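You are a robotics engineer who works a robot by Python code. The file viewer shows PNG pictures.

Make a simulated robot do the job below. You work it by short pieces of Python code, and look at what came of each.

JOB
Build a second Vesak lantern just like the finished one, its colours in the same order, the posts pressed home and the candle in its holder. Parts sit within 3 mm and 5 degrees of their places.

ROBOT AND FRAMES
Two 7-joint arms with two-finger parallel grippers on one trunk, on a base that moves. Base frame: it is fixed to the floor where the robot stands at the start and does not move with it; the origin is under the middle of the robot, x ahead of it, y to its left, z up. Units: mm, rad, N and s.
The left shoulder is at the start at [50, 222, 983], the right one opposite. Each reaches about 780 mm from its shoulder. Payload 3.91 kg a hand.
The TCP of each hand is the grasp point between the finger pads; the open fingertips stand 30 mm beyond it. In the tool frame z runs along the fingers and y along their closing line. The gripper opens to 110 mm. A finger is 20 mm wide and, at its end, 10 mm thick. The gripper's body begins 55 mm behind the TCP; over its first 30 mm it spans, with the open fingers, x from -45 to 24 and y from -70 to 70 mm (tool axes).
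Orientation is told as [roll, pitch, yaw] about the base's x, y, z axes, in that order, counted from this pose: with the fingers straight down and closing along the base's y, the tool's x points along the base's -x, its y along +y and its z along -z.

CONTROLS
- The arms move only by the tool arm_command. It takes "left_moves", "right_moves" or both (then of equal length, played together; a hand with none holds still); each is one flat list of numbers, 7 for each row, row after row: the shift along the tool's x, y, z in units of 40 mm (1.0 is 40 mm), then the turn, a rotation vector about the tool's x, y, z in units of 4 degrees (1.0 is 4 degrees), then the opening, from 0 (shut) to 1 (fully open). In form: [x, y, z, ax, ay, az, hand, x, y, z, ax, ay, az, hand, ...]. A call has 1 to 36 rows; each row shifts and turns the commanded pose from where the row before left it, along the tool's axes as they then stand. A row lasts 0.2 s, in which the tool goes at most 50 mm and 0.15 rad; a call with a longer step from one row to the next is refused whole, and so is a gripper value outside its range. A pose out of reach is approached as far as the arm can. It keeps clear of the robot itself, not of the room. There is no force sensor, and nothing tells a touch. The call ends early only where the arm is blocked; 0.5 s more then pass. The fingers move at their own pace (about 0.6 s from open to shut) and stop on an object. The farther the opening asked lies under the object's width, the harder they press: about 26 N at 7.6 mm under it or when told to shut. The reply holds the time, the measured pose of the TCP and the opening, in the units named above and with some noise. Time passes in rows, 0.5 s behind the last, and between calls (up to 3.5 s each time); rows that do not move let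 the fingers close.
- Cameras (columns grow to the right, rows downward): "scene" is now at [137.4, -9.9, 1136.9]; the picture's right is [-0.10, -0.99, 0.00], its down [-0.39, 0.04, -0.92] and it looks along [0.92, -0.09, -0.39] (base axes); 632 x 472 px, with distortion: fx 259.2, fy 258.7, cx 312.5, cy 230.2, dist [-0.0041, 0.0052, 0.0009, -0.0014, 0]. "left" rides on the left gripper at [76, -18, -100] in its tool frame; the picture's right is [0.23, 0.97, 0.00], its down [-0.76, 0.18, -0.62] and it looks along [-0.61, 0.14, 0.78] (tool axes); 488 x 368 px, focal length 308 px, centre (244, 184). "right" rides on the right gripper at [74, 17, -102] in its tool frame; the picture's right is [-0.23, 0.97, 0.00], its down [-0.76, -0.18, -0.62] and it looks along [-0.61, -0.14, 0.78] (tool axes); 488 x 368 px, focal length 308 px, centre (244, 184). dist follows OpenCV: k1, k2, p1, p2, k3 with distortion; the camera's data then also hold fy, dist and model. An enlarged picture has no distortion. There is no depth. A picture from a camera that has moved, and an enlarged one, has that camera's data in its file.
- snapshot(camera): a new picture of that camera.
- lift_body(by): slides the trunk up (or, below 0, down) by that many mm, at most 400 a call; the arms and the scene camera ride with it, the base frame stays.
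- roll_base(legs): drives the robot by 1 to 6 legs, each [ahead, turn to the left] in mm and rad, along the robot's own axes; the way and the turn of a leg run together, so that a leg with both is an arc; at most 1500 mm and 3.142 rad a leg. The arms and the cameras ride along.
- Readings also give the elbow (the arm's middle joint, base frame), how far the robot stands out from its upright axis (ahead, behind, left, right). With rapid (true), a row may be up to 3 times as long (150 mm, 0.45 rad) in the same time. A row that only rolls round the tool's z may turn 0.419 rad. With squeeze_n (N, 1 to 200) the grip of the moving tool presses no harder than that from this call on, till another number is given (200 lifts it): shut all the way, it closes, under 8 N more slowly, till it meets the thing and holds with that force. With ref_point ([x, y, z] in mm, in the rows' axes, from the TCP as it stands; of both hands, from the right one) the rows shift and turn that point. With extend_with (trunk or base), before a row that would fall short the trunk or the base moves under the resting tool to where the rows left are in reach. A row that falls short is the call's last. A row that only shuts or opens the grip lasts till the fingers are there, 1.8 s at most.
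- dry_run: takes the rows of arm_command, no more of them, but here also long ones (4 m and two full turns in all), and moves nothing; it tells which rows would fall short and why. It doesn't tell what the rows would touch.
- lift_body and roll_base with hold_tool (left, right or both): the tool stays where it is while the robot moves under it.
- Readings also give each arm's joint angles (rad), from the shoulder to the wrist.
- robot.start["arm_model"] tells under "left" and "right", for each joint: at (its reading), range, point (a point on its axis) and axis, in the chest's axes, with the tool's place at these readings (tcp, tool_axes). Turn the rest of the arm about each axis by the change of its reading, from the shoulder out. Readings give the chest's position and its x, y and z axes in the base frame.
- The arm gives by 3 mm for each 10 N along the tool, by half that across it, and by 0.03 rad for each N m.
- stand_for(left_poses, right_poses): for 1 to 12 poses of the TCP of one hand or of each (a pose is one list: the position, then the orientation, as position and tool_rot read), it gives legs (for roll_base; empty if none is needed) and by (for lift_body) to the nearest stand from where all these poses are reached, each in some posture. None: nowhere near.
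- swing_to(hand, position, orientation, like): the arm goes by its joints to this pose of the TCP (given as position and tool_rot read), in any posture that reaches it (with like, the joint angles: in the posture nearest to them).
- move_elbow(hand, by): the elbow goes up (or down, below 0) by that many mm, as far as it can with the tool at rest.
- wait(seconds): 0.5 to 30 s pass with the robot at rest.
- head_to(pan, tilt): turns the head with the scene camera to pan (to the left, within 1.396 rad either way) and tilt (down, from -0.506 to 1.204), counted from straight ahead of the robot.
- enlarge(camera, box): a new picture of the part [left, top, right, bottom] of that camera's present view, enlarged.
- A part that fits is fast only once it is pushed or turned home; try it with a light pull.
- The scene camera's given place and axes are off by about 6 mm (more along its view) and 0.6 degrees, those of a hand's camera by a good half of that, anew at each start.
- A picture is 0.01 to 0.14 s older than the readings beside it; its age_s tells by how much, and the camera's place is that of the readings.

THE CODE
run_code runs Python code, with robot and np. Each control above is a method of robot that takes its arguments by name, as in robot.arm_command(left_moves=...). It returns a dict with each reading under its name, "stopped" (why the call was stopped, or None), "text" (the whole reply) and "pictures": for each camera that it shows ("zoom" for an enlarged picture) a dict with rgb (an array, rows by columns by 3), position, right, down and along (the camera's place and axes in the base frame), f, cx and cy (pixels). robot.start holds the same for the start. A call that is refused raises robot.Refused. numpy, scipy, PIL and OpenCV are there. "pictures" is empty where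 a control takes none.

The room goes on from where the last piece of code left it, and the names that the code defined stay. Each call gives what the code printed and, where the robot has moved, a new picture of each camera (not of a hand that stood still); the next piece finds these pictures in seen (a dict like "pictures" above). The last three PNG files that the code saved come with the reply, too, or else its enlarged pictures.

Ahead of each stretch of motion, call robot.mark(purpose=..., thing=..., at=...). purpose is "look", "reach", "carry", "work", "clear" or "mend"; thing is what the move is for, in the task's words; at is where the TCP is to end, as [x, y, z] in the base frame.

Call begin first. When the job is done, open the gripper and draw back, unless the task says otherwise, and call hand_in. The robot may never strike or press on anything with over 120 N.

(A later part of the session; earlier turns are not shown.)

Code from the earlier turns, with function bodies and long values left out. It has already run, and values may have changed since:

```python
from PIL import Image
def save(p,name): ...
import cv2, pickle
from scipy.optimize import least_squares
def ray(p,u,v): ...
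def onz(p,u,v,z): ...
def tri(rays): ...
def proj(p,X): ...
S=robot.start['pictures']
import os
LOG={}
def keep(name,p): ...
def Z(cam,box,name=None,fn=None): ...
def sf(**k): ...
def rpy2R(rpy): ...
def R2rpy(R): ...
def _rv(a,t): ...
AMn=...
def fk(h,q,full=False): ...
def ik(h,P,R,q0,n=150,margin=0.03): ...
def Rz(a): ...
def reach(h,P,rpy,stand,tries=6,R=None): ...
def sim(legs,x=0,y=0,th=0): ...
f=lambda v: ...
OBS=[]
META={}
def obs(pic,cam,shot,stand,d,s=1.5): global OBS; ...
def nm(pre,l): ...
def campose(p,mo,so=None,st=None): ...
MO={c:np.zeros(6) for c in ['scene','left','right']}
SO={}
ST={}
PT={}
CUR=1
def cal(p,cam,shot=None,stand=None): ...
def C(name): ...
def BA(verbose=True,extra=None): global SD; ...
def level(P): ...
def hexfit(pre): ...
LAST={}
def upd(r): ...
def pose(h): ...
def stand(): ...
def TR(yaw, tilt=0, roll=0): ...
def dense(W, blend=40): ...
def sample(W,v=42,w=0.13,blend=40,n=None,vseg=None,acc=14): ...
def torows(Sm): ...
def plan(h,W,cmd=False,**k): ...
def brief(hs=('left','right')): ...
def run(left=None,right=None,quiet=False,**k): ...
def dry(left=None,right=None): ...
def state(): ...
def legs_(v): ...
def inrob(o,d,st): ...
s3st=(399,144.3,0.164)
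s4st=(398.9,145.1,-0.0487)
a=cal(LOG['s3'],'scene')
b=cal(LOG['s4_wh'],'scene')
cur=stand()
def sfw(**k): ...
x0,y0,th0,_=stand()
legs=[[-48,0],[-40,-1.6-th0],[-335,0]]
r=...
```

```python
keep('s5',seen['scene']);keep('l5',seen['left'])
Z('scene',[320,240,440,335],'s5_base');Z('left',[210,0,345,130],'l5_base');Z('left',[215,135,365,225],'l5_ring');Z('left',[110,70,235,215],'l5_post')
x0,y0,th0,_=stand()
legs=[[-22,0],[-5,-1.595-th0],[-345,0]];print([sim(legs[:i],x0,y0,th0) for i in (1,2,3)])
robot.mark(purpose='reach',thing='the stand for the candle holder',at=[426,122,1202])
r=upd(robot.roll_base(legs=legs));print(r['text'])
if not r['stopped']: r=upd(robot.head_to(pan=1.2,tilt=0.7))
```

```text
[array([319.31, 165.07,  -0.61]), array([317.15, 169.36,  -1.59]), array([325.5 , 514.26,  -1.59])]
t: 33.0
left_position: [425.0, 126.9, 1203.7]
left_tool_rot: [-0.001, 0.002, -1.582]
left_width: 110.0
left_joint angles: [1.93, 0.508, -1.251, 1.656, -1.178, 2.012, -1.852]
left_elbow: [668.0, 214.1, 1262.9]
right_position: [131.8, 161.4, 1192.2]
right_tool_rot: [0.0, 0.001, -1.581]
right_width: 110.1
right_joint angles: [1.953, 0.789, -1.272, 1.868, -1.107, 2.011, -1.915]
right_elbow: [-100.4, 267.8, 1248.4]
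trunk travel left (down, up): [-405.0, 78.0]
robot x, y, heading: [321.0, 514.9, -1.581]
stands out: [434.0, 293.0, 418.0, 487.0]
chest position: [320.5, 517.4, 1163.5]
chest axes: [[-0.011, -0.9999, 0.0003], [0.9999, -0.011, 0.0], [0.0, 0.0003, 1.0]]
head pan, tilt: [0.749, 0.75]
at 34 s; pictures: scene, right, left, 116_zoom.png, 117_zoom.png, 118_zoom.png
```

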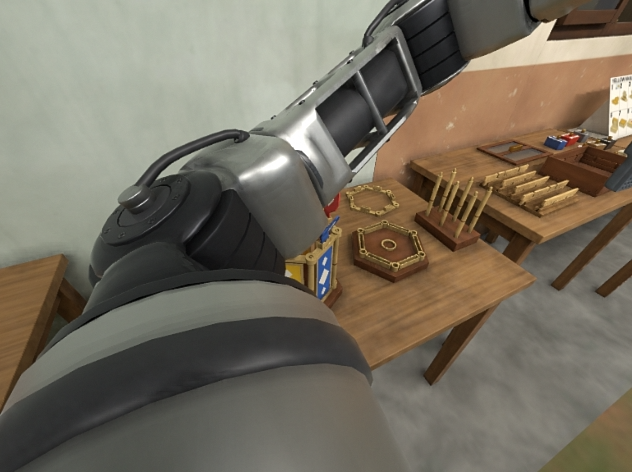

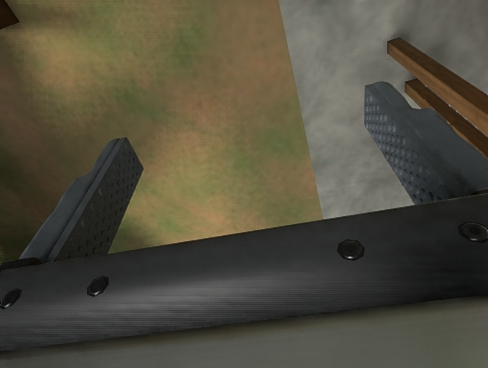

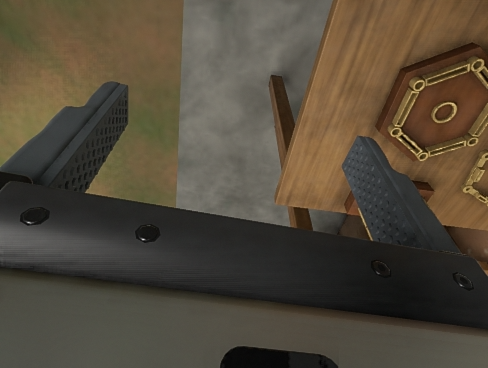

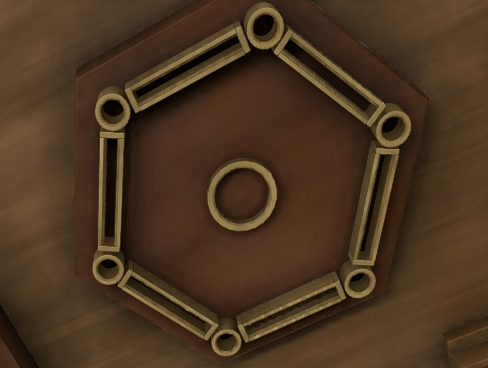

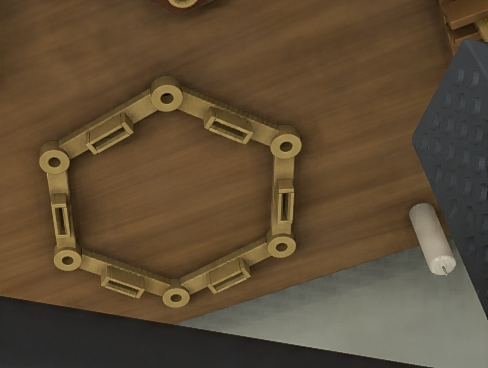

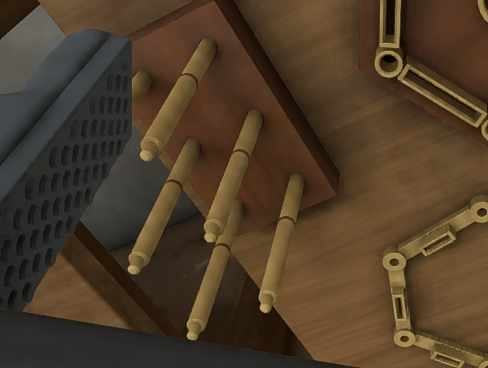

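```python
keep('s6',seen['scene']);keep('l6',seen['left'])
Z('scene',[335,175,455,285],'s6_base');Z('left',[370,40,488,175],'l6_base');Z('scene',[400,160,510,255],'s6_post')
from scipy.ndimage import map_coordinates, gaussian_filter
from scipy.optimize import minimize
def gray(p,s=0.8): return gaussian_filter(p['rgb'].astype(float)@[.3,.55,.15],s)
def samp(g,uv): return map_coordinates(g,[uv[:,1],uv[:,0]],order=1,mode='nearest')
def circ(c,r,n=72,ex=(1,0,0),ey=(0,1,0)):
    t=np.linspace(0,2*np.pi,n,endpoint=False)[:,None];return np.array(c)+r*(np.cos(t)*np.array(ex)+np.sin(t)*np.array(ey))
def fitann(p,c,rin,rout,search=5,fitr=False,g=None):
    g=gray(p) if g is None else g
    c=np.array(c,float);mmpx=np.linalg.norm(c-p['position'])/p['f'];d=max(0.25,1.0*mmpx)
    def sc(x):
        cc=c+[x[0],x[1],0];a,b=(x[2],x[3]) if len(x)>2 else (rin,rout)
        f=lambda r:samp(g,proj(p,circ(cc,r)))
        e1=f(a+d)-f(a-d);e2=f(b-d)-f(b+d)
        return -(np.sign(e1)*np.sqrt(np.abs(e1))).mean()-(np.sign(e2)*np.sqrt(np.abs(e2))).mean()
    G=[(x,y) for x in np.arange(-search,search+.01,.7) for y in np.arange(-search,search+.01,.7)]
    x=np.array(min(G,key=sc))
    if fitr: x=np.r_[x,rin,rout]
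    r=minimize(sc,x,method='Nelder-Mead',options=dict(xatol=.01,fatol=1e-3,initial_simplex=np.vstack([x,x+.3*np.eye(len(x))])))
    return c+[r.x[0],r.x[1],0],-r.fun,r.x[2:]
for n,m in dict(s5_base=('scene','s5',2),l5_base=('left','l5',2),l5_ring=('left','l5',2),l5_post=('left','l5',2),s6_base=('scene','s6',3),l6_base=('left','l6',3),s6_post=('scene','s6',3)).items(): META[n]=m
for pic in ['s3_base','l5_base','s5_base','l6_base']:
    for k in ['K0','K3','C']:
        c,s,r=fitann(C(pic),PT[k],*((6.3,9.3) if k!='C' else (16.5,20.5)),search=7,fitr=True);print(pic,k,c-PT[k],round(s,1),r)
for pic in ['s3_ring','l5_ring']:
    for k in ['G0','G3']:
        c,s,r=fitann(C(pic),PT[k],4,10,search=7,fitr=True);print(pic,k,c-PT[k],round(s,1),r)
```

```text
s3_base K0 [-1.41  0.1   0.  ] 13.8 [6.48 9.57]
s3_base K3 [-0.87 -0.2   0.  ] 13.9 [6.42 9.6 ]
s3_base C [-0.77  0.2   0.  ] 14.7 [16.41 20.48]
l5_base K0 [-3.61 -0.56  0.  ] 14.5 [6.44 9.59]
l5_base K3 [-2.81 -0.27  0.  ] 15.2 [6.43 9.53]
l5_base C [-2.49 -0.53  0.  ] 14.8 [16.41 20.5 ]
s5_base K0 [-2.31 -0.22  0.  ] 13.5 [6.54 9.59]
s5_base K3 [-1.88 -0.51  0.  ] 14.7 [6.49 9.6 ]
s5_base C [-1.88 -0.15  0.  ] 14.8 [16.46 20.5 ]
l6_base K0 [-3.91  5.33  0.  ] 1.3 [5.3  9.63]
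l6_base K3 [-5.   2.2  0. ] 15.3 [6.51 9.62]
l6_base C [-4.92  2.43  0.  ] 16.0 [16.5  20.54]
s3_ring G0 [-0.37  0.12  0.  ] 13.7 [ 4.18 10.27]
s3_ring G3 [ 0.07 -0.15  0.  ] 14.6 [ 4.24 10.17]
l5_ring G0 [-3.31 -0.25  0.  ] 13.5 [ 4.1  10.21]
l5_ring G3 [-2.8   0.16  0.  ] 13.6 [ 4.13 10.14]
at 34 s; pictures: 122_zoom.png, 123_zoom.png, 124_zoom.png
```

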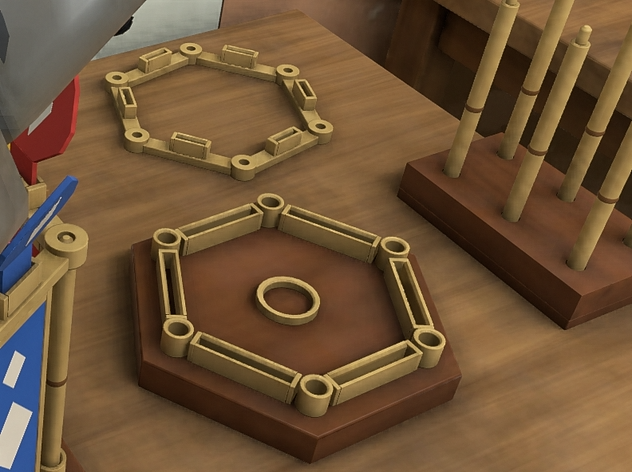

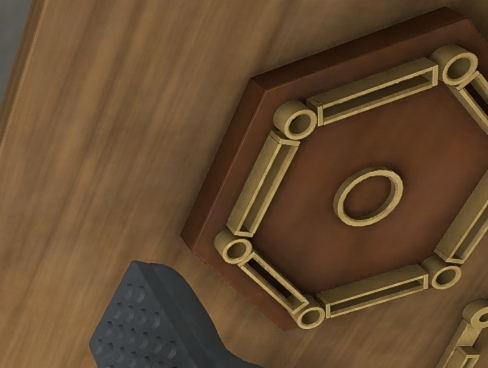

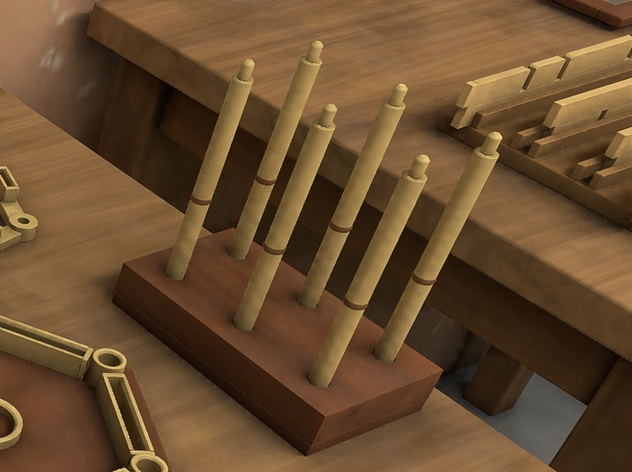

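```python
RAD={'K':(6.5,9.6),'G':(4.15,10.2),'C':(16.5,20.5)}
def auto(pic,keys,search=7,thr=11,s=0.4,verbose=False):
    p=C(pic);g=gray(p);d={};H,W=g.shape
    for k in keys:
        uv=proj(p,PT[k])[0]
        m=RAD[k[0]][1]*p['f']/np.linalg.norm(PT[k]-p['position'])
        if not(m<uv[0]<W-m and m<uv[1]<H-m) or (PT[k]-p['position'])@p['along']<20: continue
        c,sc,_=fitann(p,PT[k],*RAD[k[0]],search=search,g=g)
        if verbose: print(pic,k,c-PT[k],round(sc,1))
        if sc>thr: d[k]=tuple(proj(p,c)[0])
    obs(pic,*META[pic],d,s);return list(d)
KS=['K%d'%i for i in range(6)]+['C'];GS=['G%d'%i for i in range(6)]
for pic in ['s1_base','s3_base','r3_base','l3_base','s3_ring','r3_ring','s5_base','l5_base','l5_ring','l5_post','s6_base','l6_base']:
    print(pic,auto(pic,KS+GS,search=8))
obs('s6_post','scene','s6',3,nm('P',[(247,63),(317,45),(330,108),(401,88),(421,160),(494,136)]),2)
obs('l5_post','left','l5',2,nm('P',[(266,308),(192,336),(210,237),(133,269),(147,155),None]),2)
pts=BA(extra=level);print([hexfit(p) for p in 'KGH'],PT['C'],PT['P0'])
```

```text
s1_base ['K0', 'K1', 'K2', 'K3', 'K4', 'K5', 'C', 'G0', 'G1', 'G2', 'G3', 'G4', 'G5']
s3_base ['K0', 'K1', 'K2', 'K3', 'K4', 'K5', 'C']
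r3_base ['K0', 'K1', 'K2', 'K5', 'C']
l3_base ['K0', 'K1', 'G0', 'G5']
s3_ring ['G0', 'G1', 'G2', 'G3', 'G4', 'G5']
r3_ring ['G0', 'G1', 'G2', 'G3', 'G4', 'G5']
s5_base ['K0', 'K1', 'K2', 'K3', 'K4', 'K5', 'C', 'G4']
l5_base ['K0', 'K1', 'K2', 'K3', 'K4', 'K5', 'C']
l5_ring ['G0', 'G1', 'G2', 'G3', 'G4', 'G5']
l5_post ['K2', 'G2', 'G3']
s6_base ['K0', 'K1', 'K2', 'K3', 'K4', 'K5', 'C', 'G0', 'G1', 'G2', 'G3', 'G4', 'G5']
l6_base ['K1', 'K2', 'K3', 'K4', 'K5', 'C']
l3_base rms 0.25 []; l3_fin rms 0.32 []; l3_pan rms 0.51 []; l3_pet rms 0.07 []; l5_base rms 0.14 []; l5_post rms 0.29 []; l5_ring rms 0.19 []; l6_base rms 0.24 []; r3_base rms 0.11 []; r3_pan rms 0.49 []; r3_post rms 0.21 []; r3_ring rms 0.14 []; s1_base rms 0.25 []; s1_fin rms 0.45 []; s1_pan rms 0.20 []; s3_base rms 0.32 []; s3_fin rms 0.31 []; s3_pan rms 0.35 []; s3_post rms 0.22 []; s3_ring rms 0.16 []; s5_base rms 0.14 []; s6_base rms 0.23 []; s6_post rms 0.24 []; 
scene [ 1.73  3.64 -0.34] [ 0.28 -0.16 -0.11] sd [1.08 1.46 1.63] [0.06 0.12 0.1 ]
left [-0.33  1.51 -3.26] [-0.08  0.05  0.03] sd [1.05 1.45 1.86] [0.09 0.11 0.12]
right [ 1.09 -1.42  1.28] [-0.36  0.08  0.1 ] sd [1.35 1.49 1.83] [0.12 0.14 0.14]
{0: array([ 4.48,  2.22, -0.25]), 2: array([ 0.88, -0.02, -0.45]), 3: array([ 0.74, -4.29, -0.62])}
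[(array([827.34,  32.35, 788.26]), np.float64(90.83885698598363), np.float64(34.79851114333989)), (array([1080.09,  -70.57,  757.43]), np.float64(90.80557018809606), np.float64(42.808828870186886)), (array([797.64, 324.72, 950.42]), np.float64(90.8348582465298), np.float64(63.19217838063913))] [827.35  32.38 777.52] [ 898.76 -164.15  933.04]
at 34 s; pictures: none, as the robot has not moved
```

```python
def sd_cyl(X,c,r,z0,z1):
    a=np.linalg.norm(X[:,:2]-np.array(c)[:2],axis=1)-r;b=np.maximum(z0-X[:,2],X[:,2]-z1)
    return np.minimum(np.maximum(a,b),0)+np.hypot(np.maximum(a,0),np.maximum(b,0))
def sd_box(X,c,h,yaw=0):
    d=np.abs((X-np.array(c))@Rz(yaw))-np.array(h);return np.linalg.norm(np.maximum(d,0),axis=1)+np.minimum(d.max(1),0)
OB={}
OB['table']=lambda X:sd_box(X,[870,265,735],[303,550,15],0.057)
OB['wall']=lambda X:1232-0.057*(X[:,1]-90)-X[:,0]
OB['fin']=lambda X:np.minimum(sd_cyl(X,[797.6,324.7],102,750,962),sd_cyl(X,[797.6,324.7],110,962,1024))
OB['petrack']=lambda X:sd_box(X,[965,575,765],[125,75,20],0.057)
OB['panrack']=lambda X:sd_box(X,[1050,272,765],[75,145,18],0.057)
for n,(x,y) in dict(F0=(995,177),F1=(992,270),F2=(990,363),B0=(1106,181),B1=(1106,275),B2=(1104,370)).items(): OB['pan'+n]=lambda X,x=x,y=y:sd_box(X,[x,y,840],[6,32,81],0.057)
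for i in range(6): OB['post%d'%i]=lambda X,c=PT['P%d'%i].copy():sd_cyl(X,c,6.5,750,935)
OB['base']=lambda X:sd_cyl(X,[827.3,32.3],112,750,772)
OB['rails']=lambda X:np.maximum(sd_cyl(X,[827.3,32.3],101,750,789),-sd_cyl(X,[827.3,32.3],70,700,900))
OB['candle']=lambda X:sd_cyl(X,[1161,93],9,750,810)
OB['ring']=lambda X:sd_cyl(X,[1080,-70.5],101,750,769)
def boxpts(x,y,z,st=12):
    g=[np.linspace(a,b,max(2,int((b-a)/st)+1)) for a,b in (x,y,z)];return np.array(np.meshgrid(*g)).reshape(3,-1).T
def handpts(h,op):
    w=op*55;cy=-18 if h=='left' else 17
    fing=np.vstack([boxpts((-10,10),(w,w+10),(10,30),7),boxpts((-10,10),(-w-10,-w),(10,30),7),boxpts((-12,12),(w,w+18),(-55,10)),boxpts((-12,12),(-w-18,-w),(-55,10))])
    body=np.vstack([boxpts((-45,24),(-70,70),(-85,-55)),boxpts((-45,40),(-65,65),(-135,-85),20)])
    cam=boxpts((45,105),(cy-30,cy+30),(-135,-85),15)
    return dict(fing=fing,body=body,cam=cam)
def check(h,Sm,q0=None,stn=None,skip=(),held=None,show=40,every=1):
    stn=stn or stand();q=np.array(LAST[h+'_joint angles'] if q0 is None else q0);c=np.array([stn[0],stn[1],stn[3]]);Rs=Rz(stn[2]);worst={};bad=[];qs=[]
    for i,(P,R,g) in enumerate(Sm):
        q,ep,er=ik(h,Rs.T@(P-c),Rs.T@R,q,margin=0.0);qs.append(q)
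        if ep>1 or er>0.01: bad.append((i,round(ep),round(er,2)))
        _,_,pts,_=fk(h,q,True);J=pts@Rs.T+c
        parts={k:(v@R.T+P,0) for k,v in handpts(h,g).items()}
        t=np.linspace(0,1,12)[:,None]
        parts['upper']=(J[1]+(J[3]-J[1])*t,58);parts['fore']=(J[3]+(J[5]-J[3])*t,55);parts['wrist']=(J[5]+(J[6]-J[5])*t,52)
        if held is not None: parts['held']=(held@R.T+P,0)
        for on,f in OB.items():
            if on in skip: continue
            for pn,(X,r) in parts.items():
                d=f(X).min()-r
                if d<worst.get((pn,on),(show,0))[0]: worst[(pn,on)]=(round(d,1),i)
    print('rows',len(Sm)-1,'unreach',bad,'q end',q,'elbow',J[3])
    print('  near:',sorted([(v[0],k[0],k[1],v[1]) for k,v in worst.items()])[:12].__repr__().replace('np.float64',''))
    return q
HOLD=np.array([1126.,557,750])
Rh=TR(0.15,0.49)
Pg=HOLD+[0,0,23]-Rh[:,2]*20
Pa=Pg+[-25,-4,70]
s=plan('left',[([760,300,1170],TR(-0.55,0.1),0.9,150),([985,520,1040],TR(0.1,0.4),0.7,100),(Pa,Rh,0.6)],v=46,w=0.14)
q=check('left',s);dry(left=s)
q=check('left',sample([(Pa,Rh,.6),(Pg,Rh,.6)]),q0=q)
```

```text
rows 23 unreach [(8, 34, np.float64(0.01)), (9, 75, np.float64(0.01)), (10, 115, np.float64(0.01)), (11, 153, np.float64(0.04)), (12, 188, np.float64(0.06))] q end [ 2.7   2.55 -1.53  1.33 -2.83  1.43 -2.88] elbow [726.37 565.05 951.29]
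  near: [((37.3), 'fing', 'fin', 14)]
left hand would fall short: row 8, 9, 10, 11, 12, 13, 14, 15, 16, 17, 18 (row 8: joint 1, 6 at its end (1 is at the shoulder); short by 38.0 mm and 0.105 rad; another posture of the arm reaches the last pose; with extend_with the robot looks for a place from which the rows are in reach)
rows 5 unreach [] q end [ 2.75  2.49 -1.58  1.   -2.84  1.16 -2.92] elbow [739.7  549.05 956.42]
  near: [((9.1), 'fing', 'petrack', 5), ((9.5), 'fing', 'table', 5), ((31.2), 'cam', 'petrack', 5)]
at 34 s; pictures: scene
```

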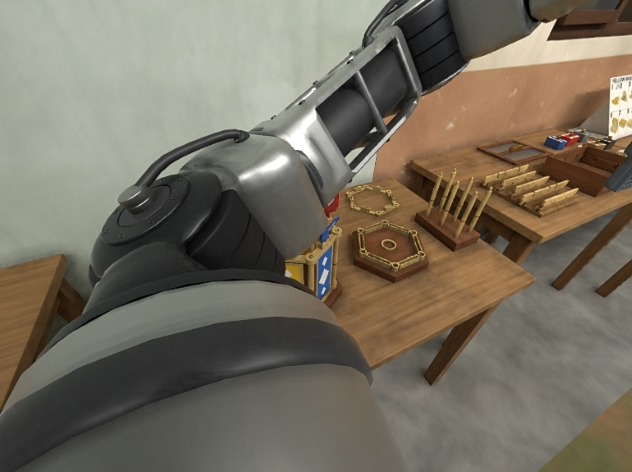

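```python
def postures(h,P,R,stn=None,n=60,seed=0):
    stn=stn or stand();c=np.array([stn[0],stn[1],stn[3]]);Rs=Rz(stn[2]);rng=np.random.default_rng(seed);out=[]
    for k in range(n):
        q0=rng.uniform(AMn[h]['rg'][:,0],AMn[h]['rg'][:,1])
        q,ep,er=ik(h,Rs.T@(P-c),Rs.T@R,q0,n=80)
        if ep<.5 and er<.005: out.append(np.r_[q,fk(h,q,True)[2][3]@Rs.T+c])
    return np.array(out)
o=postures('left',Pg,Rh,n=80);o=o[(o[:,5]>0)];print(o[np.argsort(o[:,0])])
sh=np.array([542,465,0])
def arcp(ang,r,z): return sh+[r*np.cos(ang),r*np.sin(ang),z]
s=plan('left',[(arcp(-1.3,440,1150),TR(-1.15,0.1),0.9,150),(arcp(-0.6,480,1110),TR(-0.55,0.25),0.8,150),(arcp(0.0,520,1060),TR(0.0,0.4),0.7,100),(Pa,Rh,0.6)],v=46,w=0.14)
q=check('left',s);dry(left=s)
```

```text
[[  -0.94    0.76    1.08    1.     -2.23    0.91   -2.5   762.06  621.75 1036.73]
 [  -0.7     1.64   -1.29    1.      1.18    0.31    2.34  840.27  457.41 1160.22]
 [  -0.51    0.66    1.46    1.     -2.71    1.13   -2.83  741.09  569.98  967.58]
 [  -0.47    0.65    1.49    1.     -2.76    1.14   -2.86  740.41  563.11  963.37]
 [  -0.42    1.63   -1.53    1.      1.12    0.3     2.37  840.36  461.75 1162.07]
 [   0.42    1.66   -2.26    1.      0.87    0.24    2.51  840.1   477.59 1167.41]
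 [   0.45    0.89    2.28    1.      2.47    1.03    2.63  781.92  397.58  999.5 ]
 [   0.54    0.94    2.35    1.      2.36    0.98    2.56  790.03  389.78 1015.77]
 [   0.71    1.04    2.47    1.      2.17    0.87    2.45  804.49  383.33 1047.6 ]
 [   0.79    1.09    2.52    1.      2.09    0.81    2.4   811.05  383.85 1063.32]
 [   0.82    1.11    2.53    1.      2.06    0.8     2.38  813.04  384.51 1068.29]
 [   1.55    1.44    2.54    1.      1.45    0.42    2.26  838.23  433.61 1146.46]
 [   1.55    1.44    2.54    1.      1.45    0.42    2.26  838.24  433.64 1146.47]
 [   1.64    2.08   -2.49    1.     -1.53    0.46   -2.28  809.32  595.38 1138.77]
 [   1.79    2.17   -2.38    1.     -1.75    0.59   -2.29  796.67  613.   1115.42]
 [   1.85    2.21   -2.34    1.     -1.82    0.64   -2.31  791.51  617.98 1105.06]
 [   2.09    2.34   -2.15    1.     -2.11    0.83   -2.43  770.29  625.42 1057.59]
 [   2.2     1.5     2.06    1.      1.23    0.33    2.32  840.11  453.15 1158.23]
 [   2.21    2.39   -2.04    1.     -2.25    0.92   -2.51  760.86  620.77 1033.5 ]
 [   2.92    1.51    1.43    1.      1.08    0.28    2.39  840.39  464.69 1163.24]
 [   2.93    1.51    1.42    1.      1.07    0.28    2.39  840.4   464.94 1163.34]
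 [   2.94    1.51    1.42    1.      1.07    0.28    2.39  840.4   465.01 1163.37]
 [   2.94    1.51    1.41    1.      1.07    0.28    2.39  840.4   465.04 1163.37]]
rows 26 unreach [] q end [ 2.09  2.49 -1.84  1.33 -2.29  1.14 -2.43] elbow [ 740.39  655.85 1048.24]
  near: []
every row is in reach
at 34 s; pictures: scene
```

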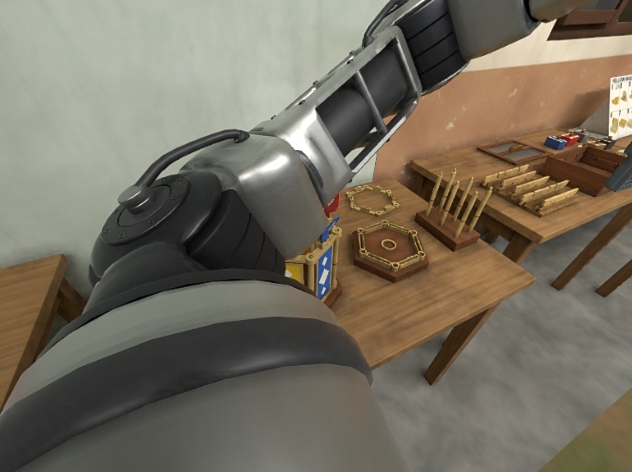

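```python
robot.mark(purpose='reach',thing='the candle holder',at=[float(x) for x in Pa])
r=run(left=s)
```

```text
left [1091.1, 551.5, 858.0] [0.001, -0.488, 0.149] w 70.1 q [1.981, 2.464, -1.897, 1.323, -2.201, 1.068, -2.37] elb [748.6, 664.8, 1068.9]
t 39.9 stand [ 320.2   516.5    -1.58 1163.2 ] stopped None
 err left [-0.59 -0.09 -2.65] [ 0.03  0.12 -0.03]
["left joints allow a turn about the tool's z of: [0.873, -5.934]"]
at 40 s; pictures: scene, left
```

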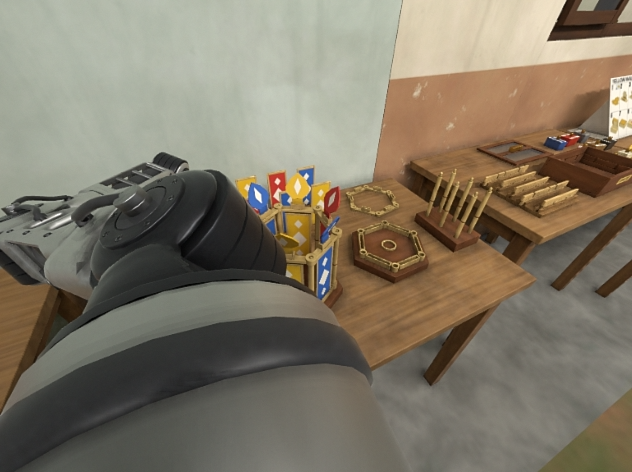

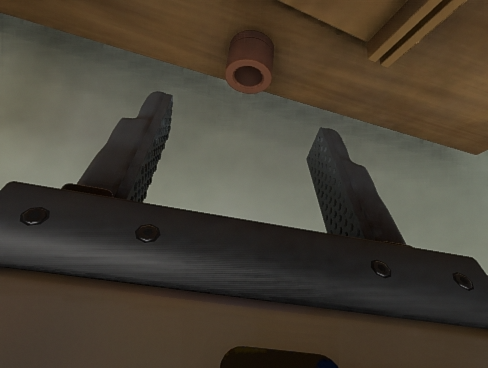

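```python
keep('l7',seen['left']);META['l7']=('left','l7',3)
Z('left',[200,20,300,100],'l7_cup','z1.png');META['l7_cup']=('left','l7',3)
Z('left',[120,80,200,140],'l7_f1','z2.png');Z('left',[290,115,370,175],'l7_f2','z3.png')
for z in (772,775,778):
    for pic in ['l7_cup','l3_cup']:
        c,s,r=fitann(C(pic),[1126,556,z],9.6,15.3,search=8,fitr=True);print(pic,c,round(s,1),r)
```

```text
l7_cup [1125.76  553.06  772.  ] 6.8 [ 8.99 14.75]
l3_cup [1130.21  556.47  772.  ] 7.2 [ 9.57 15.52]
l7_cup [1122.64  552.21  775.  ] 6.9 [ 8.79 14.34]
l3_cup [1127.74  554.95  775.  ] 7.2 [ 9.52 15.44]
l7_cup [1120.83  551.61  778.  ] 4.8 [ 9.76 14.71]
l3_cup [1125.29  553.43  778.  ] 7.2 [ 9.47 15.35]
at 40 s; pictures: z1.png, z2.png, z3.png
```

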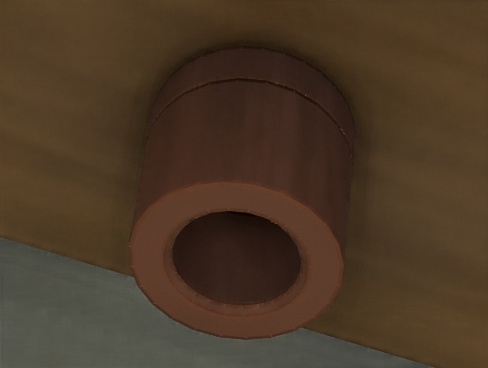

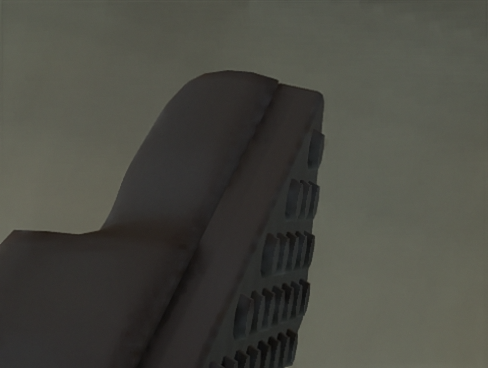

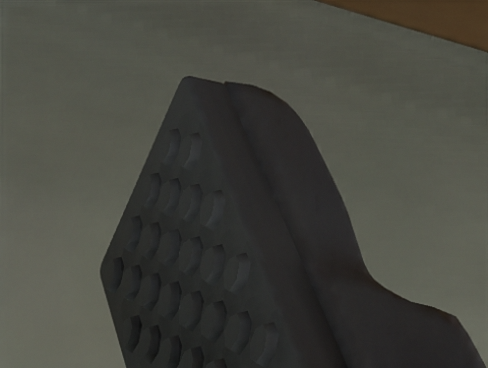

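```python
META['l7_f1']=META['l7_f2']=('left','l7',3)
P,R=pose('left');w=LAST['left_width']/2
for pic,sg in [('l7_f1',-1),('l7_f2',1)]:
    X=np.array([[10,sg*w,30],[-10,sg*w,30]])@R.T+P
    print(pic,proj(C(pic),X).ravel(),proj(LOG[pic],X).ravel(),LOG[pic]['f'])
def overlay(p,curves,fn,gain=1.0,scale=1):
    im=np.clip(p['rgb'].astype(float)*gain,0,255).astype(np.uint8).copy()
    if scale!=1: im=cv2.resize(im,None,fx=scale,fy=scale,interpolation=cv2.INTER_CUBIC)
    cols=[(0,255,0),(0,255,255),(255,0,255),(255,255,0),(255,80,80),(80,160,255)]
    for i,X in enumerate(curves):
        uv=(proj(p,X)+.5)*scale-.5
        if len(uv)==1: cv2.circle(im,tuple(int(round(a*16)) for a in uv[0]),40,cols[i%6],1,cv2.LINE_AA,4)
        else: cv2.polylines(im,[np.round(uv*16).astype(np.int32)],True,cols[i%6],1,cv2.LINE_AA,4)
    Image.fromarray(im).save(fn)
p=C('l7_cup')
rim=[(131,250),(150,207),(200,184),(260,185),(315,208),(344,255),(330,305),(290,331),(235,338),(180,325),(145,293)]
bot=[(154,100),(175,69),(210,51),(250,46),(290,54),(325,75),(350,112)]
for zt in (744,747,750,753):
    def rs(x): return [np.linalg.norm(onz(p,u,v,zt+x[3])[:2]-x[:2])-x[2] for u,v in rim]+[np.linalg.norm(onz(p,u,v,zt)[:2]-x[:2])-x[2] for u,v in bot]
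    s_=least_squares(rs,[1125,553,15,26]);print(zt,s_.x,np.std(s_.fun))
```

```text
l7_f1 [392.56 171.14 365.93 391.17] [320.35 172.71 298.73 397.88] 1878.6
l7_f2 [215.1  140.42 126.99 333.73] [168.14 146.96  81.57 344.19] 1878.6
744 [1129.46  554.23   15.35   25.23] 0.2083867293597908
747 [1126.81  553.48   15.08   24.79] 0.2047120965947834
750 [1124.16  552.74   14.81   24.34] 0.20103746382982998
753 [1121.51  552.     14.54   23.9 ] 0.1973628310648655
at 40 s; pictures: none, as the robot has not moved
```

```python
def totool(p,P,R):
    q=dict(p);q.update(position=R.T@(p['position']-P),right=R.T@p['right'],down=R.T@p['down'],along=R.T@p['along']);return q
def ony(p,u,v,y,ax=1):
    o,d=ray(p,u,v);return o+d*(y-o[ax])/d[ax]
P0_,R0_=np.array(robot.start['left_position']),rpy2R(robot.start['left_tool_rot'])
t0=totool(S['left'],P0_,R0_);print(t0['position'],t0['along'])
print(proj(t0,[[10,-55,30],[-10,-55,30],[10,55,30],[-10,55,30]]))
a=cv2.resize(LOG['l6']['rgb'][70:150,70:150],None,fx=6,fy=6,interpolation=cv2.INTER_CUBIC);b=cv2.resize(LOG['l6']['rgb'][120:200,325:405],None,fx=6,fy=6,interpolation=cv2.INTER_CUBIC)
Image.fromarray(np.hstack([a,b])).save('z1.png')
Z('right',[340,70,420,130],'r6_f2','z2.png');Z('right',[90,125,170,185],'r6_f1','z3.png')
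for pic,sg,uv in [('l7_f1',-1,[(323,93)]),('l7_f2',1,[(187,76),(100,270)])]:
    t=totool(LOG[pic],P,R);print(t['position'],[ony(t,u,v,sg*w) for u,v in uv],[ony(t,u,v,10*(1-2*i),0) for i,(u,v) in enumerate(uv)])
```

```text
[ 75.15 -17.78 -99.62] [-0.61  0.14  0.78]
[[128.7   98.42]
 [128.76 137.18]
 [358.84 146.86]
 [341.78 178.37]]
[  76.04  -17.2  -100.84] [array([ 17.43, -35.05,  27.45])] [array([ 10.  , -37.31,  43.72])]
[  76.04  -17.2  -100.84] [array([15.2 , 35.05, 32.36]), array([-4.13, 35.05, 32.94])] [array([10.  , 39.51, 43.74]), array([-10.  ,  38.88,  42.74])]
at 40 s; pictures: z1.png, z2.png, z3.png
```

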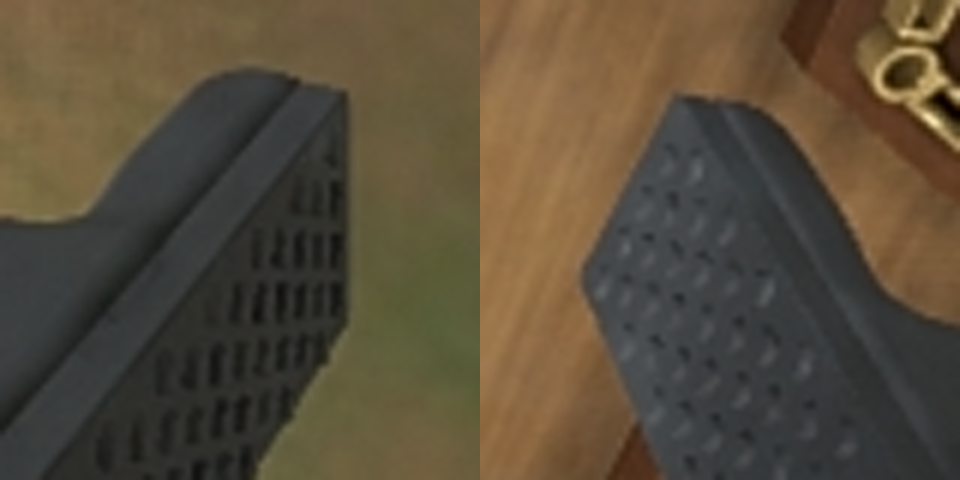

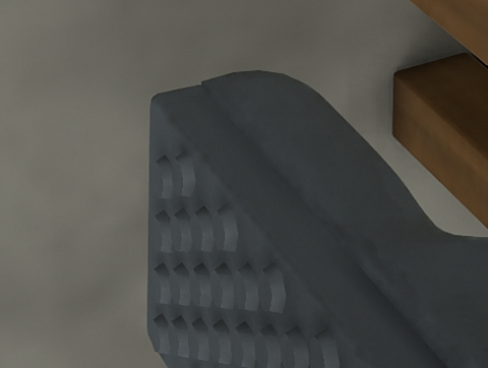

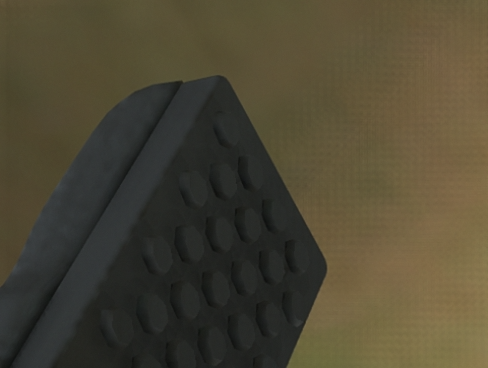

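```python
tl=totool(S['left'],P0_,R0_);tl['position']=np.array([76,-18,-100.])
for uv,sg in [((127.6,85),-1),((127.6,124),-1),((357.7,135.7),1),((341.7,165.5),1)]: print('L',ony(tl,*uv,sg*55),ony(tl,*uv,30,2))
Pr,Rr=np.array(robot.start['right_position']),rpy2R(robot.start['right_tool_rot'])
tr=totool(S['right'],Pr,Rr);tr['position']=np.array([74,17,-102.])
for uv,sg in [((126.4,137.3),-1),((143.6,169),-1),((364.8,85.6),1),((364.3,125),1)]: print('R',ony(tr,*uv,sg*55),ony(tr,*uv,30,2))
p=C('s3');P3=np.array([763.7,315.0,1202.4]);R3=rpy2R([-0.001,0,0.163]);P3r=np.array([781.8,21.2,1191.2])
cur_=[]
for PP in (P3,P3r):
  for sg in (-1,1):
    cur_.append(np.array([[10,sg*55,30],[-10,sg*55,30],[-10,sg*55,0],[10,sg*55,0]])@R3.T+PP)
overlay(p,cur_,'t.png',scale=3)
im=np.array(Image.open('t.png'));Image.fromarray(np.hstack([im[150:400,150:350],im[150:400,600:760],im[150:400,1160:1340],im[150:400,1500:1720]])).save('z1.png');os.remove('t.png')
```

```text
L [ 17.95 -55.    27.33] [ 16.74 -55.78  30.  ]
L [ -0.58 -55.    27.1 ] [ -2.33 -55.84  30.  ]
L [13.4  55.   36.25] [16.27 51.65 30.  ]
L [-5.61 55.   36.6 ] [-1.67 51.47 30.  ]
R [ 14.   -55.    27.74] [ 12.96 -56.26  30.  ]
R [ -5.37 -55.    27.89] [ -6.66 -56.17  30.  ]
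R [16.08 55.   23.41] [13.04 57.   30.  ]
R [-2.57 55.   23.45] [-6.57 56.98 30.  ]
at 40 s; pictures: z1.png
```

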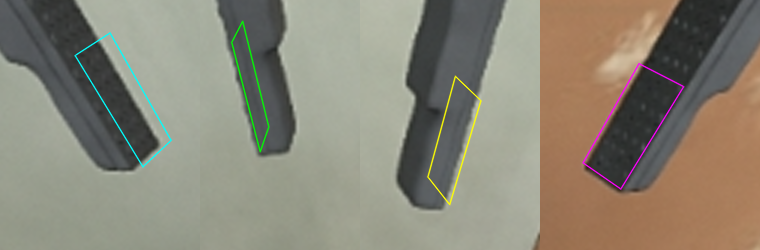

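```python
NOM={}
for h,pairs in dict(left=[(S['left'],P0_,R0_),(LOG['l1'],np.array([389.4,108.0,1202.5]),rpy2R([0.001,0,0.003])),(LOG['l3'],P3,R3),(LOG['l4'],np.array([792.0,234.3,1202.3]),rpy2R([0.002,0.001,-0.047])),(LOG['l5'],np.array([717.4,16.0,1203.2]),rpy2R([0,0.002,-0.611])),(LOG['l6'],np.array([425.0,126.9,1203.7]),rpy2R([-0.001,0.002,-1.582])),(LOG['l7'],P,R)],
   right=[(S['right'],Pr,Rr),(LOG['r1'],np.array([359.3,-184.4,1191.0]),rpy2R([0,0.001,-0.001])),(LOG['r3'],P3r,rpy2R([-0.001,-0.001,0.164])),(LOG['r4'],np.array([747.9,-57.0,1191.3]),rpy2R([0,-0.001,-0.049]))]).items():
    T=[totool(*a) for a in pairs];NOM[h]={k:np.mean([t[k] for t in T],0) for k in ('position','right','down','along')};print(h,NOM[h]['position'],np.std([t['position'] for t in T],0),np.round(NOM[h]['along'],4).tolist(),np.round(np.std([t['along'] for t in T],0),4).tolist())
def nrm(p,u,v): return ((u-p['cx'])/p['f'],(v-p['cy'])/p['f'])
FING=[('left',110,(1,-1),nrm(S['left'],127.8,84.7),.6/308),('left',110,(-1,-1),nrm(S['left'],127.6,124),.8/308),('left',110,(1,1),nrm(S['left'],357.7,135.4),.6/308),('left',110,(-1,1),nrm(S['left'],341.6,165.5),.6/308),
 ('left',70.1,(1,-1),nrm(LOG['l7_f1'],325,92),.4/308),('left',70.1,(1,1),nrm(LOG['l7_f2'],186,73),.4/308),('left',70.1,(-1,1),nrm(LOG['l7_f2'],99,271),.4/308),
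 ('right',110.1,(1,1),nrm(LOG['r6_f2'],151,94),.4/308),('right',110.1,(-1,1),nrm(LOG['r6_f2'],148,337),.4/308),('right',110.1,(1,-1),nrm(LOG['r6_f1'],224,73),.4/308),('right',110.1,(-1,-1),nrm(LOG['r6_f1'],329,269),.4/308)]
def fingres(mo,geo):
    out=[]
    for h,w,(sx,sy),xy,s in FING:
        o,R=campose(NOM[h],mo[h]);Y=(np.array([sx*geo[0],sy*(w/2+geo[1]),geo[2]])-o)@R
        out+=list((Y[:2]/Y[2]-xy)/s)
    return out
GEO=np.array([10,0,30.])
STS=[1.5,1.5,.002]
def BA(verbose=True,extra=level,use=None):
    global GEO,SD
    O=[o for o in OBS if use is None or use(o)]
    pts=sorted({o[1] for o in O});pts=[k for k in pts if len({META[o[0]][1] for o in O if o[1]==k})>=2]
    O=[o for o in O if o[1] in pts]
    pics=sorted({o[0] for o in O});shots=sorted({META[p][1] for p in pics});stands=sorted({META[p][2] for p in pics}-{CUR})
    cams=['scene','left','right']
    X0=[PT[k] if k in PT else tri([ray(C(o[0]),o[2],o[3]) for o in O if o[1]==k])[0] for k in pts]
    ia=21;ib=ia+6*len(shots);ic=ib+3*len(stands)
    sc_=np.r_[np.tile([1,1,1,1e-3,1e-3,1e-3],3),1,1,1,np.tile([1,1,1,1e-3,1e-3,1e-3],len(shots)),np.tile([1,1,1e-3],len(stands)),np.ones(3*len(pts))]
    x0=np.r_[np.concatenate([MO[c] for c in cams]),GEO-[10,0,30],np.concatenate([SO.get(s,np.zeros(6)) for s in shots]),np.ravel([ST.get(s,np.zeros(3)) for s in stands]),np.ravel(X0)]
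    pri=np.r_[[5,5,7,.008,.008,.008],[3.5,3.5,4.5,.005,.005,.005],[3.5,3.5,4.5,.005,.005,.005],[.4,.7,1.],np.concatenate([[.4,.4,.4,.001,.001,.001] if s[0]=='s' else [.7,.7,.7,.0017,.0017,.0017] for s in shots]),np.tile(STS,len(stands))]
    by={p:[o for o in O if o[0]==p] for p in pics}
    idx={p:np.array([pts.index(o[1]) for o in by[p]]) for p in pics}
    uv={p:np.array([o[2:5] for o in by[p]],float) for p in pics}
    def res(x):
        X=x[ic:].reshape(-1,3);out=[]
        for p in pics:
            cam,shot,stand=META[p];i=cams.index(cam);j=shots.index(shot)
            st=None if stand==CUR else x[ib+3*stands.index(stand):][:3]
            o,R=campose(LOG[p],x[6*i:6*i+6],x[ia+6*j:ia+6*j+6],st)
            Y=(X[idx[p]]-o)@R;L=LOG[p]
            out.append(((np.c_[L['cx']+L['f']*Y[:,0]/Y[:,2],L['cy']+L.get('fy',L['f'])*Y[:,1]/Y[:,2]]-uv[p][:,:2])/uv[p][:,2:]).ravel())
        out.append(x[:ic]/pri)
        if extra: out.append(extra(dict(zip(pts,X))))
        out.append(fingres({'left':x[6:12],'right':x[12:18]},x[18:21]+[10,0,30]))
        return np.concatenate(out)
    s=least_squares(res,x0,x_scale=sc_,loss='soft_l1',f_scale=2,max_nfev=25);x=s.x
    for i,c in enumerate(cams): MO[c]=x[6*i:6*i+6]
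    GEO=x[18:21]+[10,0,30]
    for j,sh in enumerate(shots): SO[sh]=x[ia+6*j:ia+6*j+6]
    for j,sn in enumerate(stands): ST[sn]=x[ib+3*j:ib+3*j+3]
    ST.pop(CUR,None)
    PT.update(dict(zip(pts,x[ic:].reshape(-1,3))))
    cov=np.linalg.pinv(s.jac.T@s.jac);sd=np.sqrt(np.diag(cov));SD=dict(zip(pts,sd[ic:].reshape(-1,3)))
    if verbose:
        r=res(x);k=0
        for p in pics:
            n=2*len(by[p]);rr=r[k:k+n];k+=n;b=[by[p][i][1] for i in range(n//2) if np.abs(rr[2*i:2*i+2]).max()>2.5]
            if b or np.sqrt(np.mean(rr**2))>1: print(p,'rms %.2f'%np.sqrt(np.mean(rr**2)),b,end='; ')
        print('cost',round(s.cost,1),'finger rms',np.sqrt(np.mean(np.array(fingres(MO,GEO))**2)).round(2),GEO)
        for i,c in enumerate(cams): print(c,MO[c][:3],np.degrees(MO[c][3:]),'sd',sd[6*i:6*i+3],np.degrees(sd[6*i+3:6*i+6]))
        print({k:v*[1,1,1000] for k,v in ST.items()})
        if verbose>1: print({k:v*[1,1,1,1e3,1e3,1e3] for k,v in SO.items()})
    return pts
CUR=3
obs('l7_cup','left','l7',3,{'cup':(237,257)},3);obs('l3_cup','left','l3',1,{'cup':(232,214.5)},1)
pts=BA(2);print([hexfit(p) for p in 'KGH'],PT['C'],PT['P0'],PT['cup'],SD['cup'])
p=C('l7_cup')
for zt in (744,747,750,753):
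    s_=least_squares(rs,[1125,553,15,26]);print(zt,s_.x,np.std(s_.fun))
```

```text
left [  75.6   -17.35 -100.18] [0.92 0.69 0.65] [-0.6073, 0.1412, 0.7818] [0.001, 0.0015, 0.0009]
right [  74.69   17.87 -102.3 ] [0.27 0.81 1.03] [-0.6065, -0.1416, 0.7823] [0.0007, 0.0006, 0.0004]
cost 26.7 finger rms 0.44 [ 9.76  0.54 30.11]
scene [2.88 2.19 1.41] [ 0.27 -0.19 -0.12] sd [0.83 1.11 1.14] [0.06 0.08 0.07]
left [-0.68  6.03 -0.5 ] [-0.03  0.08  0.03] sd [0.27 0.63 1.07] [0.09 0.09 0.08]
right [-0.68  1.76  5.05] [-0.39  0.1   0.08] sd [0.42 0.67 0.97] [0.13 0.14 0.08]
{0: array([0.08, 0.41, 0.14]), 2: array([-0.12, -0.  ,  0.06]), 1: array([-0.38, -0.05,  0.28])}
{'l3': array([-0.12, -0.37, -0.23,  0.58,  0.61, -0.55]), 'r3': array([-0.28,  0.11,  0.41,  0.37, -0.61, -0.09]), 's1': array([ 0.01,  0.03,  0.  ,  0.08, -0.51,  0.16]), 's3': array([ 0.1 ,  0.08, -0.04,  0.36,  0.56,  0.4 ]), 'l5': array([ 0.25, -0.31,  0.15, -1.62, -0.78, -0.23]), 'l6': array([ 0.44,  0.46, -0.35,  1.77,  0.17,  0.91]), 's5': array([-0.09,  0.1 ,  0.03,  0.32, -0.03,  0.17]), 's6': array([-0.13, -0.19, -0.01, -0.61,  0.21, -0.79]), 'l7': array([ 0.07,  0.07,  0.09,  0.09, -0.16,  0.05])}
[(array([832.85,  30.4 , 782.65]), np.float64(91.83349579151565), np.float64(34.846188834084)), (array([1088.37,  -73.38,  751.48]), np.float64(91.76886989581367), np.float64(42.856755682625696)), (array([802.9 , 326.17, 946.39]), np.float64(91.95575707710789), np.float64(63.24820733531432))] [832.86  30.43 771.78] [ 905.18 -168.14  929.01] [1142.01  563.    761.52] [5.59 2.19 5.78]
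744 [1135.13  561.05   15.62   25.7 ] 0.21044929933406692
747 [1132.49  560.31   15.35   25.25] 0.2068050881120434
750 [1129.85  559.57   15.08   24.81] 0.20316087689006027
753 [1127.2   558.82   14.81   24.36] 0.1995166656680951
at 40 s; pictures: none, as the robot has not moved
```

```python
def level(P):
    out=[]
    for pre,s in [('K',.1),('G',.15),('P',.15),('H',.4)]:
        z=np.array([P[k][2] for k in P if k[0]==pre and len(k)==2 and k[1].isdigit()])
        if len(z): out+=list((z-z.mean())/s)
    aa=[]
    for pre in 'KG':
        if pre+'0' not in P: continue
        Q=np.array([P[pre+str(i)] for i in range(6)]);c=Q.mean(0)
        zc=(Q-c)[:,0]+1j*(Q-c)[:,1];w=np.exp(-1j*np.pi/3*np.arange(6));a=np.mean(zc/w);e=zc-a*w
        out+=list(e.real/.1)+list(e.imag/.1);aa.append(abs(a))
    if len(aa)==2: out.append((aa[0]-aa[1])/.05)
    return np.array(out)
STS=[.4,.4,.0007]
pts=BA(2,extra=level);print([hexfit(p) for p in 'KGH'],PT['C'],SD['C'],PT['P0'],PT['cup'],SD['cup'])
p=C('l7_cup')
for zt in (738,741,744,747):
    s_=least_squares(rs,[1125,553,15,26]);print(zt,s_.x,np.std(s_.fun))
print('l3 radius',[fitann(C('l3_cup'),[1140,562,z],9.6,15.5,search=8,fitr=True) for z in (762,766)])
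```

```text
cost 21.2 finger rms 0.44 [ 9.76  0.52 30.1 ]
scene [2.84 2.56 1.16] [ 0.27 -0.19 -0.13] sd [0.8  1.04 1.14] [0.06 0.08 0.07]
left [-0.67  6.   -0.45] [-0.04  0.08  0.01] sd [0.26 0.62 1.04] [0.09 0.09 0.07]
right [-0.63  1.73  5.09] [-0.4   0.09  0.06] sd [0.4  0.66 0.94] [0.12 0.13 0.08]
{0: array([-0.07,  0.03, -0.04]), 2: array([ 0.06, -0.05,  0.01]), 1: array([-0.01, -0.07,  0.17])}
{'l3': array([-0.19, -0.27, -0.26,  0.65,  0.75, -0.25]), 'r3': array([-0.3 ,  0.01,  0.4 ,  0.15, -0.62,  0.04]), 's1': array([-0.07,  0.03,  0.02,  0.03, -0.42,  0.1 ]), 's3': array([ 0.15,  0.02, -0.08,  0.26,  0.55,  0.41]), 'l5': array([ 0.27, -0.39,  0.15, -1.83, -0.84, -0.33]), 'l6': array([ 0.35,  0.49, -0.33,  1.85,  0.27,  0.84]), 's5': array([-0.03,  0.07,  0.02,  0.26, -0.1 ,  0.12]), 's6': array([-0.12, -0.11, -0.  , -0.4 ,  0.11, -0.63]), 'l7': array([ 0.13,  0.13,  0.17,  0.16, -0.28,  0.08])}
[(array([833.58,  30.05, 781.44]), np.float64(92.04219088364557), np.float64(34.85487116806254)), (array([1089.88,  -74.02,  750.06]), np.float64(92.03460351348758), np.float64(42.86681514157951)), (array([803.47, 326.43, 945.55]), np.float64(92.1326314602182), np.float64(63.26052300611276))] [833.59  30.08 770.55] [0.79 0.69 1.46] [ 906.11 -168.92  928.13] [1141.87  563.02  761.94] [4.82 2.05 5.08]
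738 [1140.65  562.65   16.17   26.59] 0.21915374386226155
741 [1138.01  561.91   15.9    26.15] 0.2154863217605334
744 [1135.36  561.16   15.63   25.7 ] 0.21181889965871026
747 [1132.71  560.42   15.36   25.26] 0.20815147755689525
l3 radius [(array([1142.1,  562.8,  762. ]), np.float64(7.202872568402041), array([ 9.74, 15.8 ])), (array([1138.83,  560.78,  766.  ]), np.float64(7.213423323511968), array([ 9.67, 15.68]))]
at 40 s; pictures: none, as the robot has not moved
```

```python
ZT=739.7
Kc=hexfit('K')[0];Hc=hexfit('H')[0];Gc=hexfit('G')[0]
print({k:PT[k] for k in PT if k[0] in 'FBPc'})
OB['table']=lambda X:sd_box(X,[880,265,ZT-15],[308,555,15],0.057)
OB['fin']=lambda X:np.minimum(sd_cyl(X,Hc,103,740,957),sd_cyl(X,Hc,112,957,1020))
OB['petrack']=lambda X:sd_box(X,[975,583,757],[127,77,20],0.057)
OB['panrack']=lambda X:sd_box(X,[1062,274,757],[77,148,18],0.057)
for n,(x,y) in dict(F0=(1003,177),F1=(1000,272),F2=(998,366),B0=(1117,182),B1=(1117,277),B2=(1115,373)).items(): OB['pan'+n]=lambda X,x=x,y=y:sd_box(X,[x,y,833],[6,33,83],0.057)
for i in range(6): OB['post%d'%i]=lambda X,c=PT['P%d'%i].copy():sd_cyl(X,c,6.5,740,929)
OB['base']=lambda X:sd_cyl(X,Kc,114,740,765)
OB['rails']=lambda X:np.maximum(sd_cyl(X,Kc,102,740,781.5),-sd_cyl(X,Kc,72,700,900))
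OB['candle']=lambda X:sd_cyl(X,PT['candtop'],9,740,801)
OB['ring']=lambda X:sd_cyl(X,Gc,102,740,760)
HOLD=np.array([1139.3,562.2,ZT])
Pg=HOLD+[0,0,23]-Rh[:,2]*20
s=plan('left',[(Pg+[-6,-1,25],Rh,0.55,30),(Pg,Rh,0.5)],v=25)
check('left',s);dry(left=s)
robot.mark(purpose='reach',thing='the candle holder',at=[float(x) for x in Pg])
r=run(left=s)
```

```text
{'B0l': array([1112.27,  211.94,  915.3 ]), 'B1l': array([1116.86,  306.75,  915.28]), 'B1r': array([1123.18,  245.85,  913.38]), 'B2l': array([1119.24,  404.52,  912.03]), 'F0l': array([1001.45,  207.39,  915.96]), 'F0r': array([1001.6 ,  145.72,  917.6 ]), 'F1l': array([997.62, 301.58, 916.2 ]), 'F1r': array([1002.26,  241.24,  915.23]), 'F2l': array([1002.23,  397.07,  916.32]), 'P0': array([ 906.11, -168.92,  928.13]), 'P1': array([ 908.97, -224.95,  928.14]), 'P2': array([ 845.87, -172.09,  928.15]), 'P3': array([ 848.77, -228.23,  928.15]), 'P4': array([ 785.98, -175.51,  928.14]), 'P5': array([ 789.15, -231.7 ,  928.15]), 'candtop': array([1173.16,   91.65,  796.65]), 'cup': array([1141.87,  563.02,  761.94])}
rows 5 unreach [] q end [ 2.24  2.32 -2.11  0.85 -2.16  0.84 -2.58] elbow [ 773.14  604.37 1037.65]
  near: [((9.5), 'fing', 'table', 5), ((10.3), 'fing', 'petrack', 5), ((28.9), 'cam', 'petrack', 5)]
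every row is in reach
left [1130.2, 558.4, 782.3] [-0.003, -0.492, 0.154] w 55.5 q [2.217, 2.314, -2.112, 0.862, -2.147, 0.843, -2.56] elb [773.7, 610.4, 1040.0]
t 41.6 stand [ 320.6   517.4    -1.58 1160.5 ] stopped None
 err left [ 0.21 -2.39  1.95] [-0.13 -0.14  0.15]
["left joints allow a turn about the tool's z of: [0.524, -5.934]"]
at 42 s; pictures: scene, left
```

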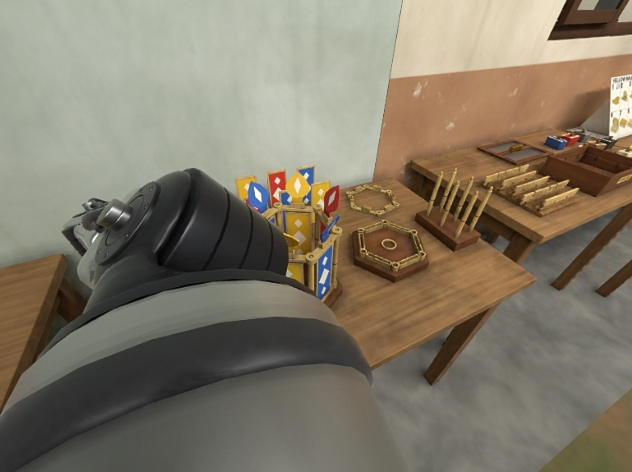

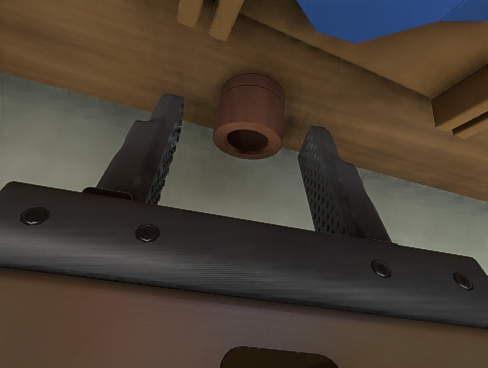

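```python
r=state();brief(['left'])
p=Z('left',[200,70,300,170],'l8_cup','z1.png');META['l8_cup']=('left','l8',3);print(p['position'],seen['left']['position'])
P,R=pose('left')
def enh(p,fn,g=2.0):
    Image.fromarray(np.clip(p['rgb']*float(g),0,255).astype(np.uint8)).save(fn)
overlay(C('l8_cup'),[circ(HOLD+[0,0,26],15.9),circ(HOLD,15.9)],'z1.png',gain=2)
```

```text
left [1130.0, 558.7, 782.3] [-0.003, -0.492, 0.154] w 55.5 q [2.217, 2.316, -2.112, 0.864, -2.149, 0.845, -2.56] elb [773.7, 610.4, 1040.0]
t 42.1 stand [ 320.6   517.5    -1.58 1160.5 ] stopped None
[1020.7  525.5  835.1] [1020.9  525.2  835.2]
at 42 s; pictures: scene, z1.png
```

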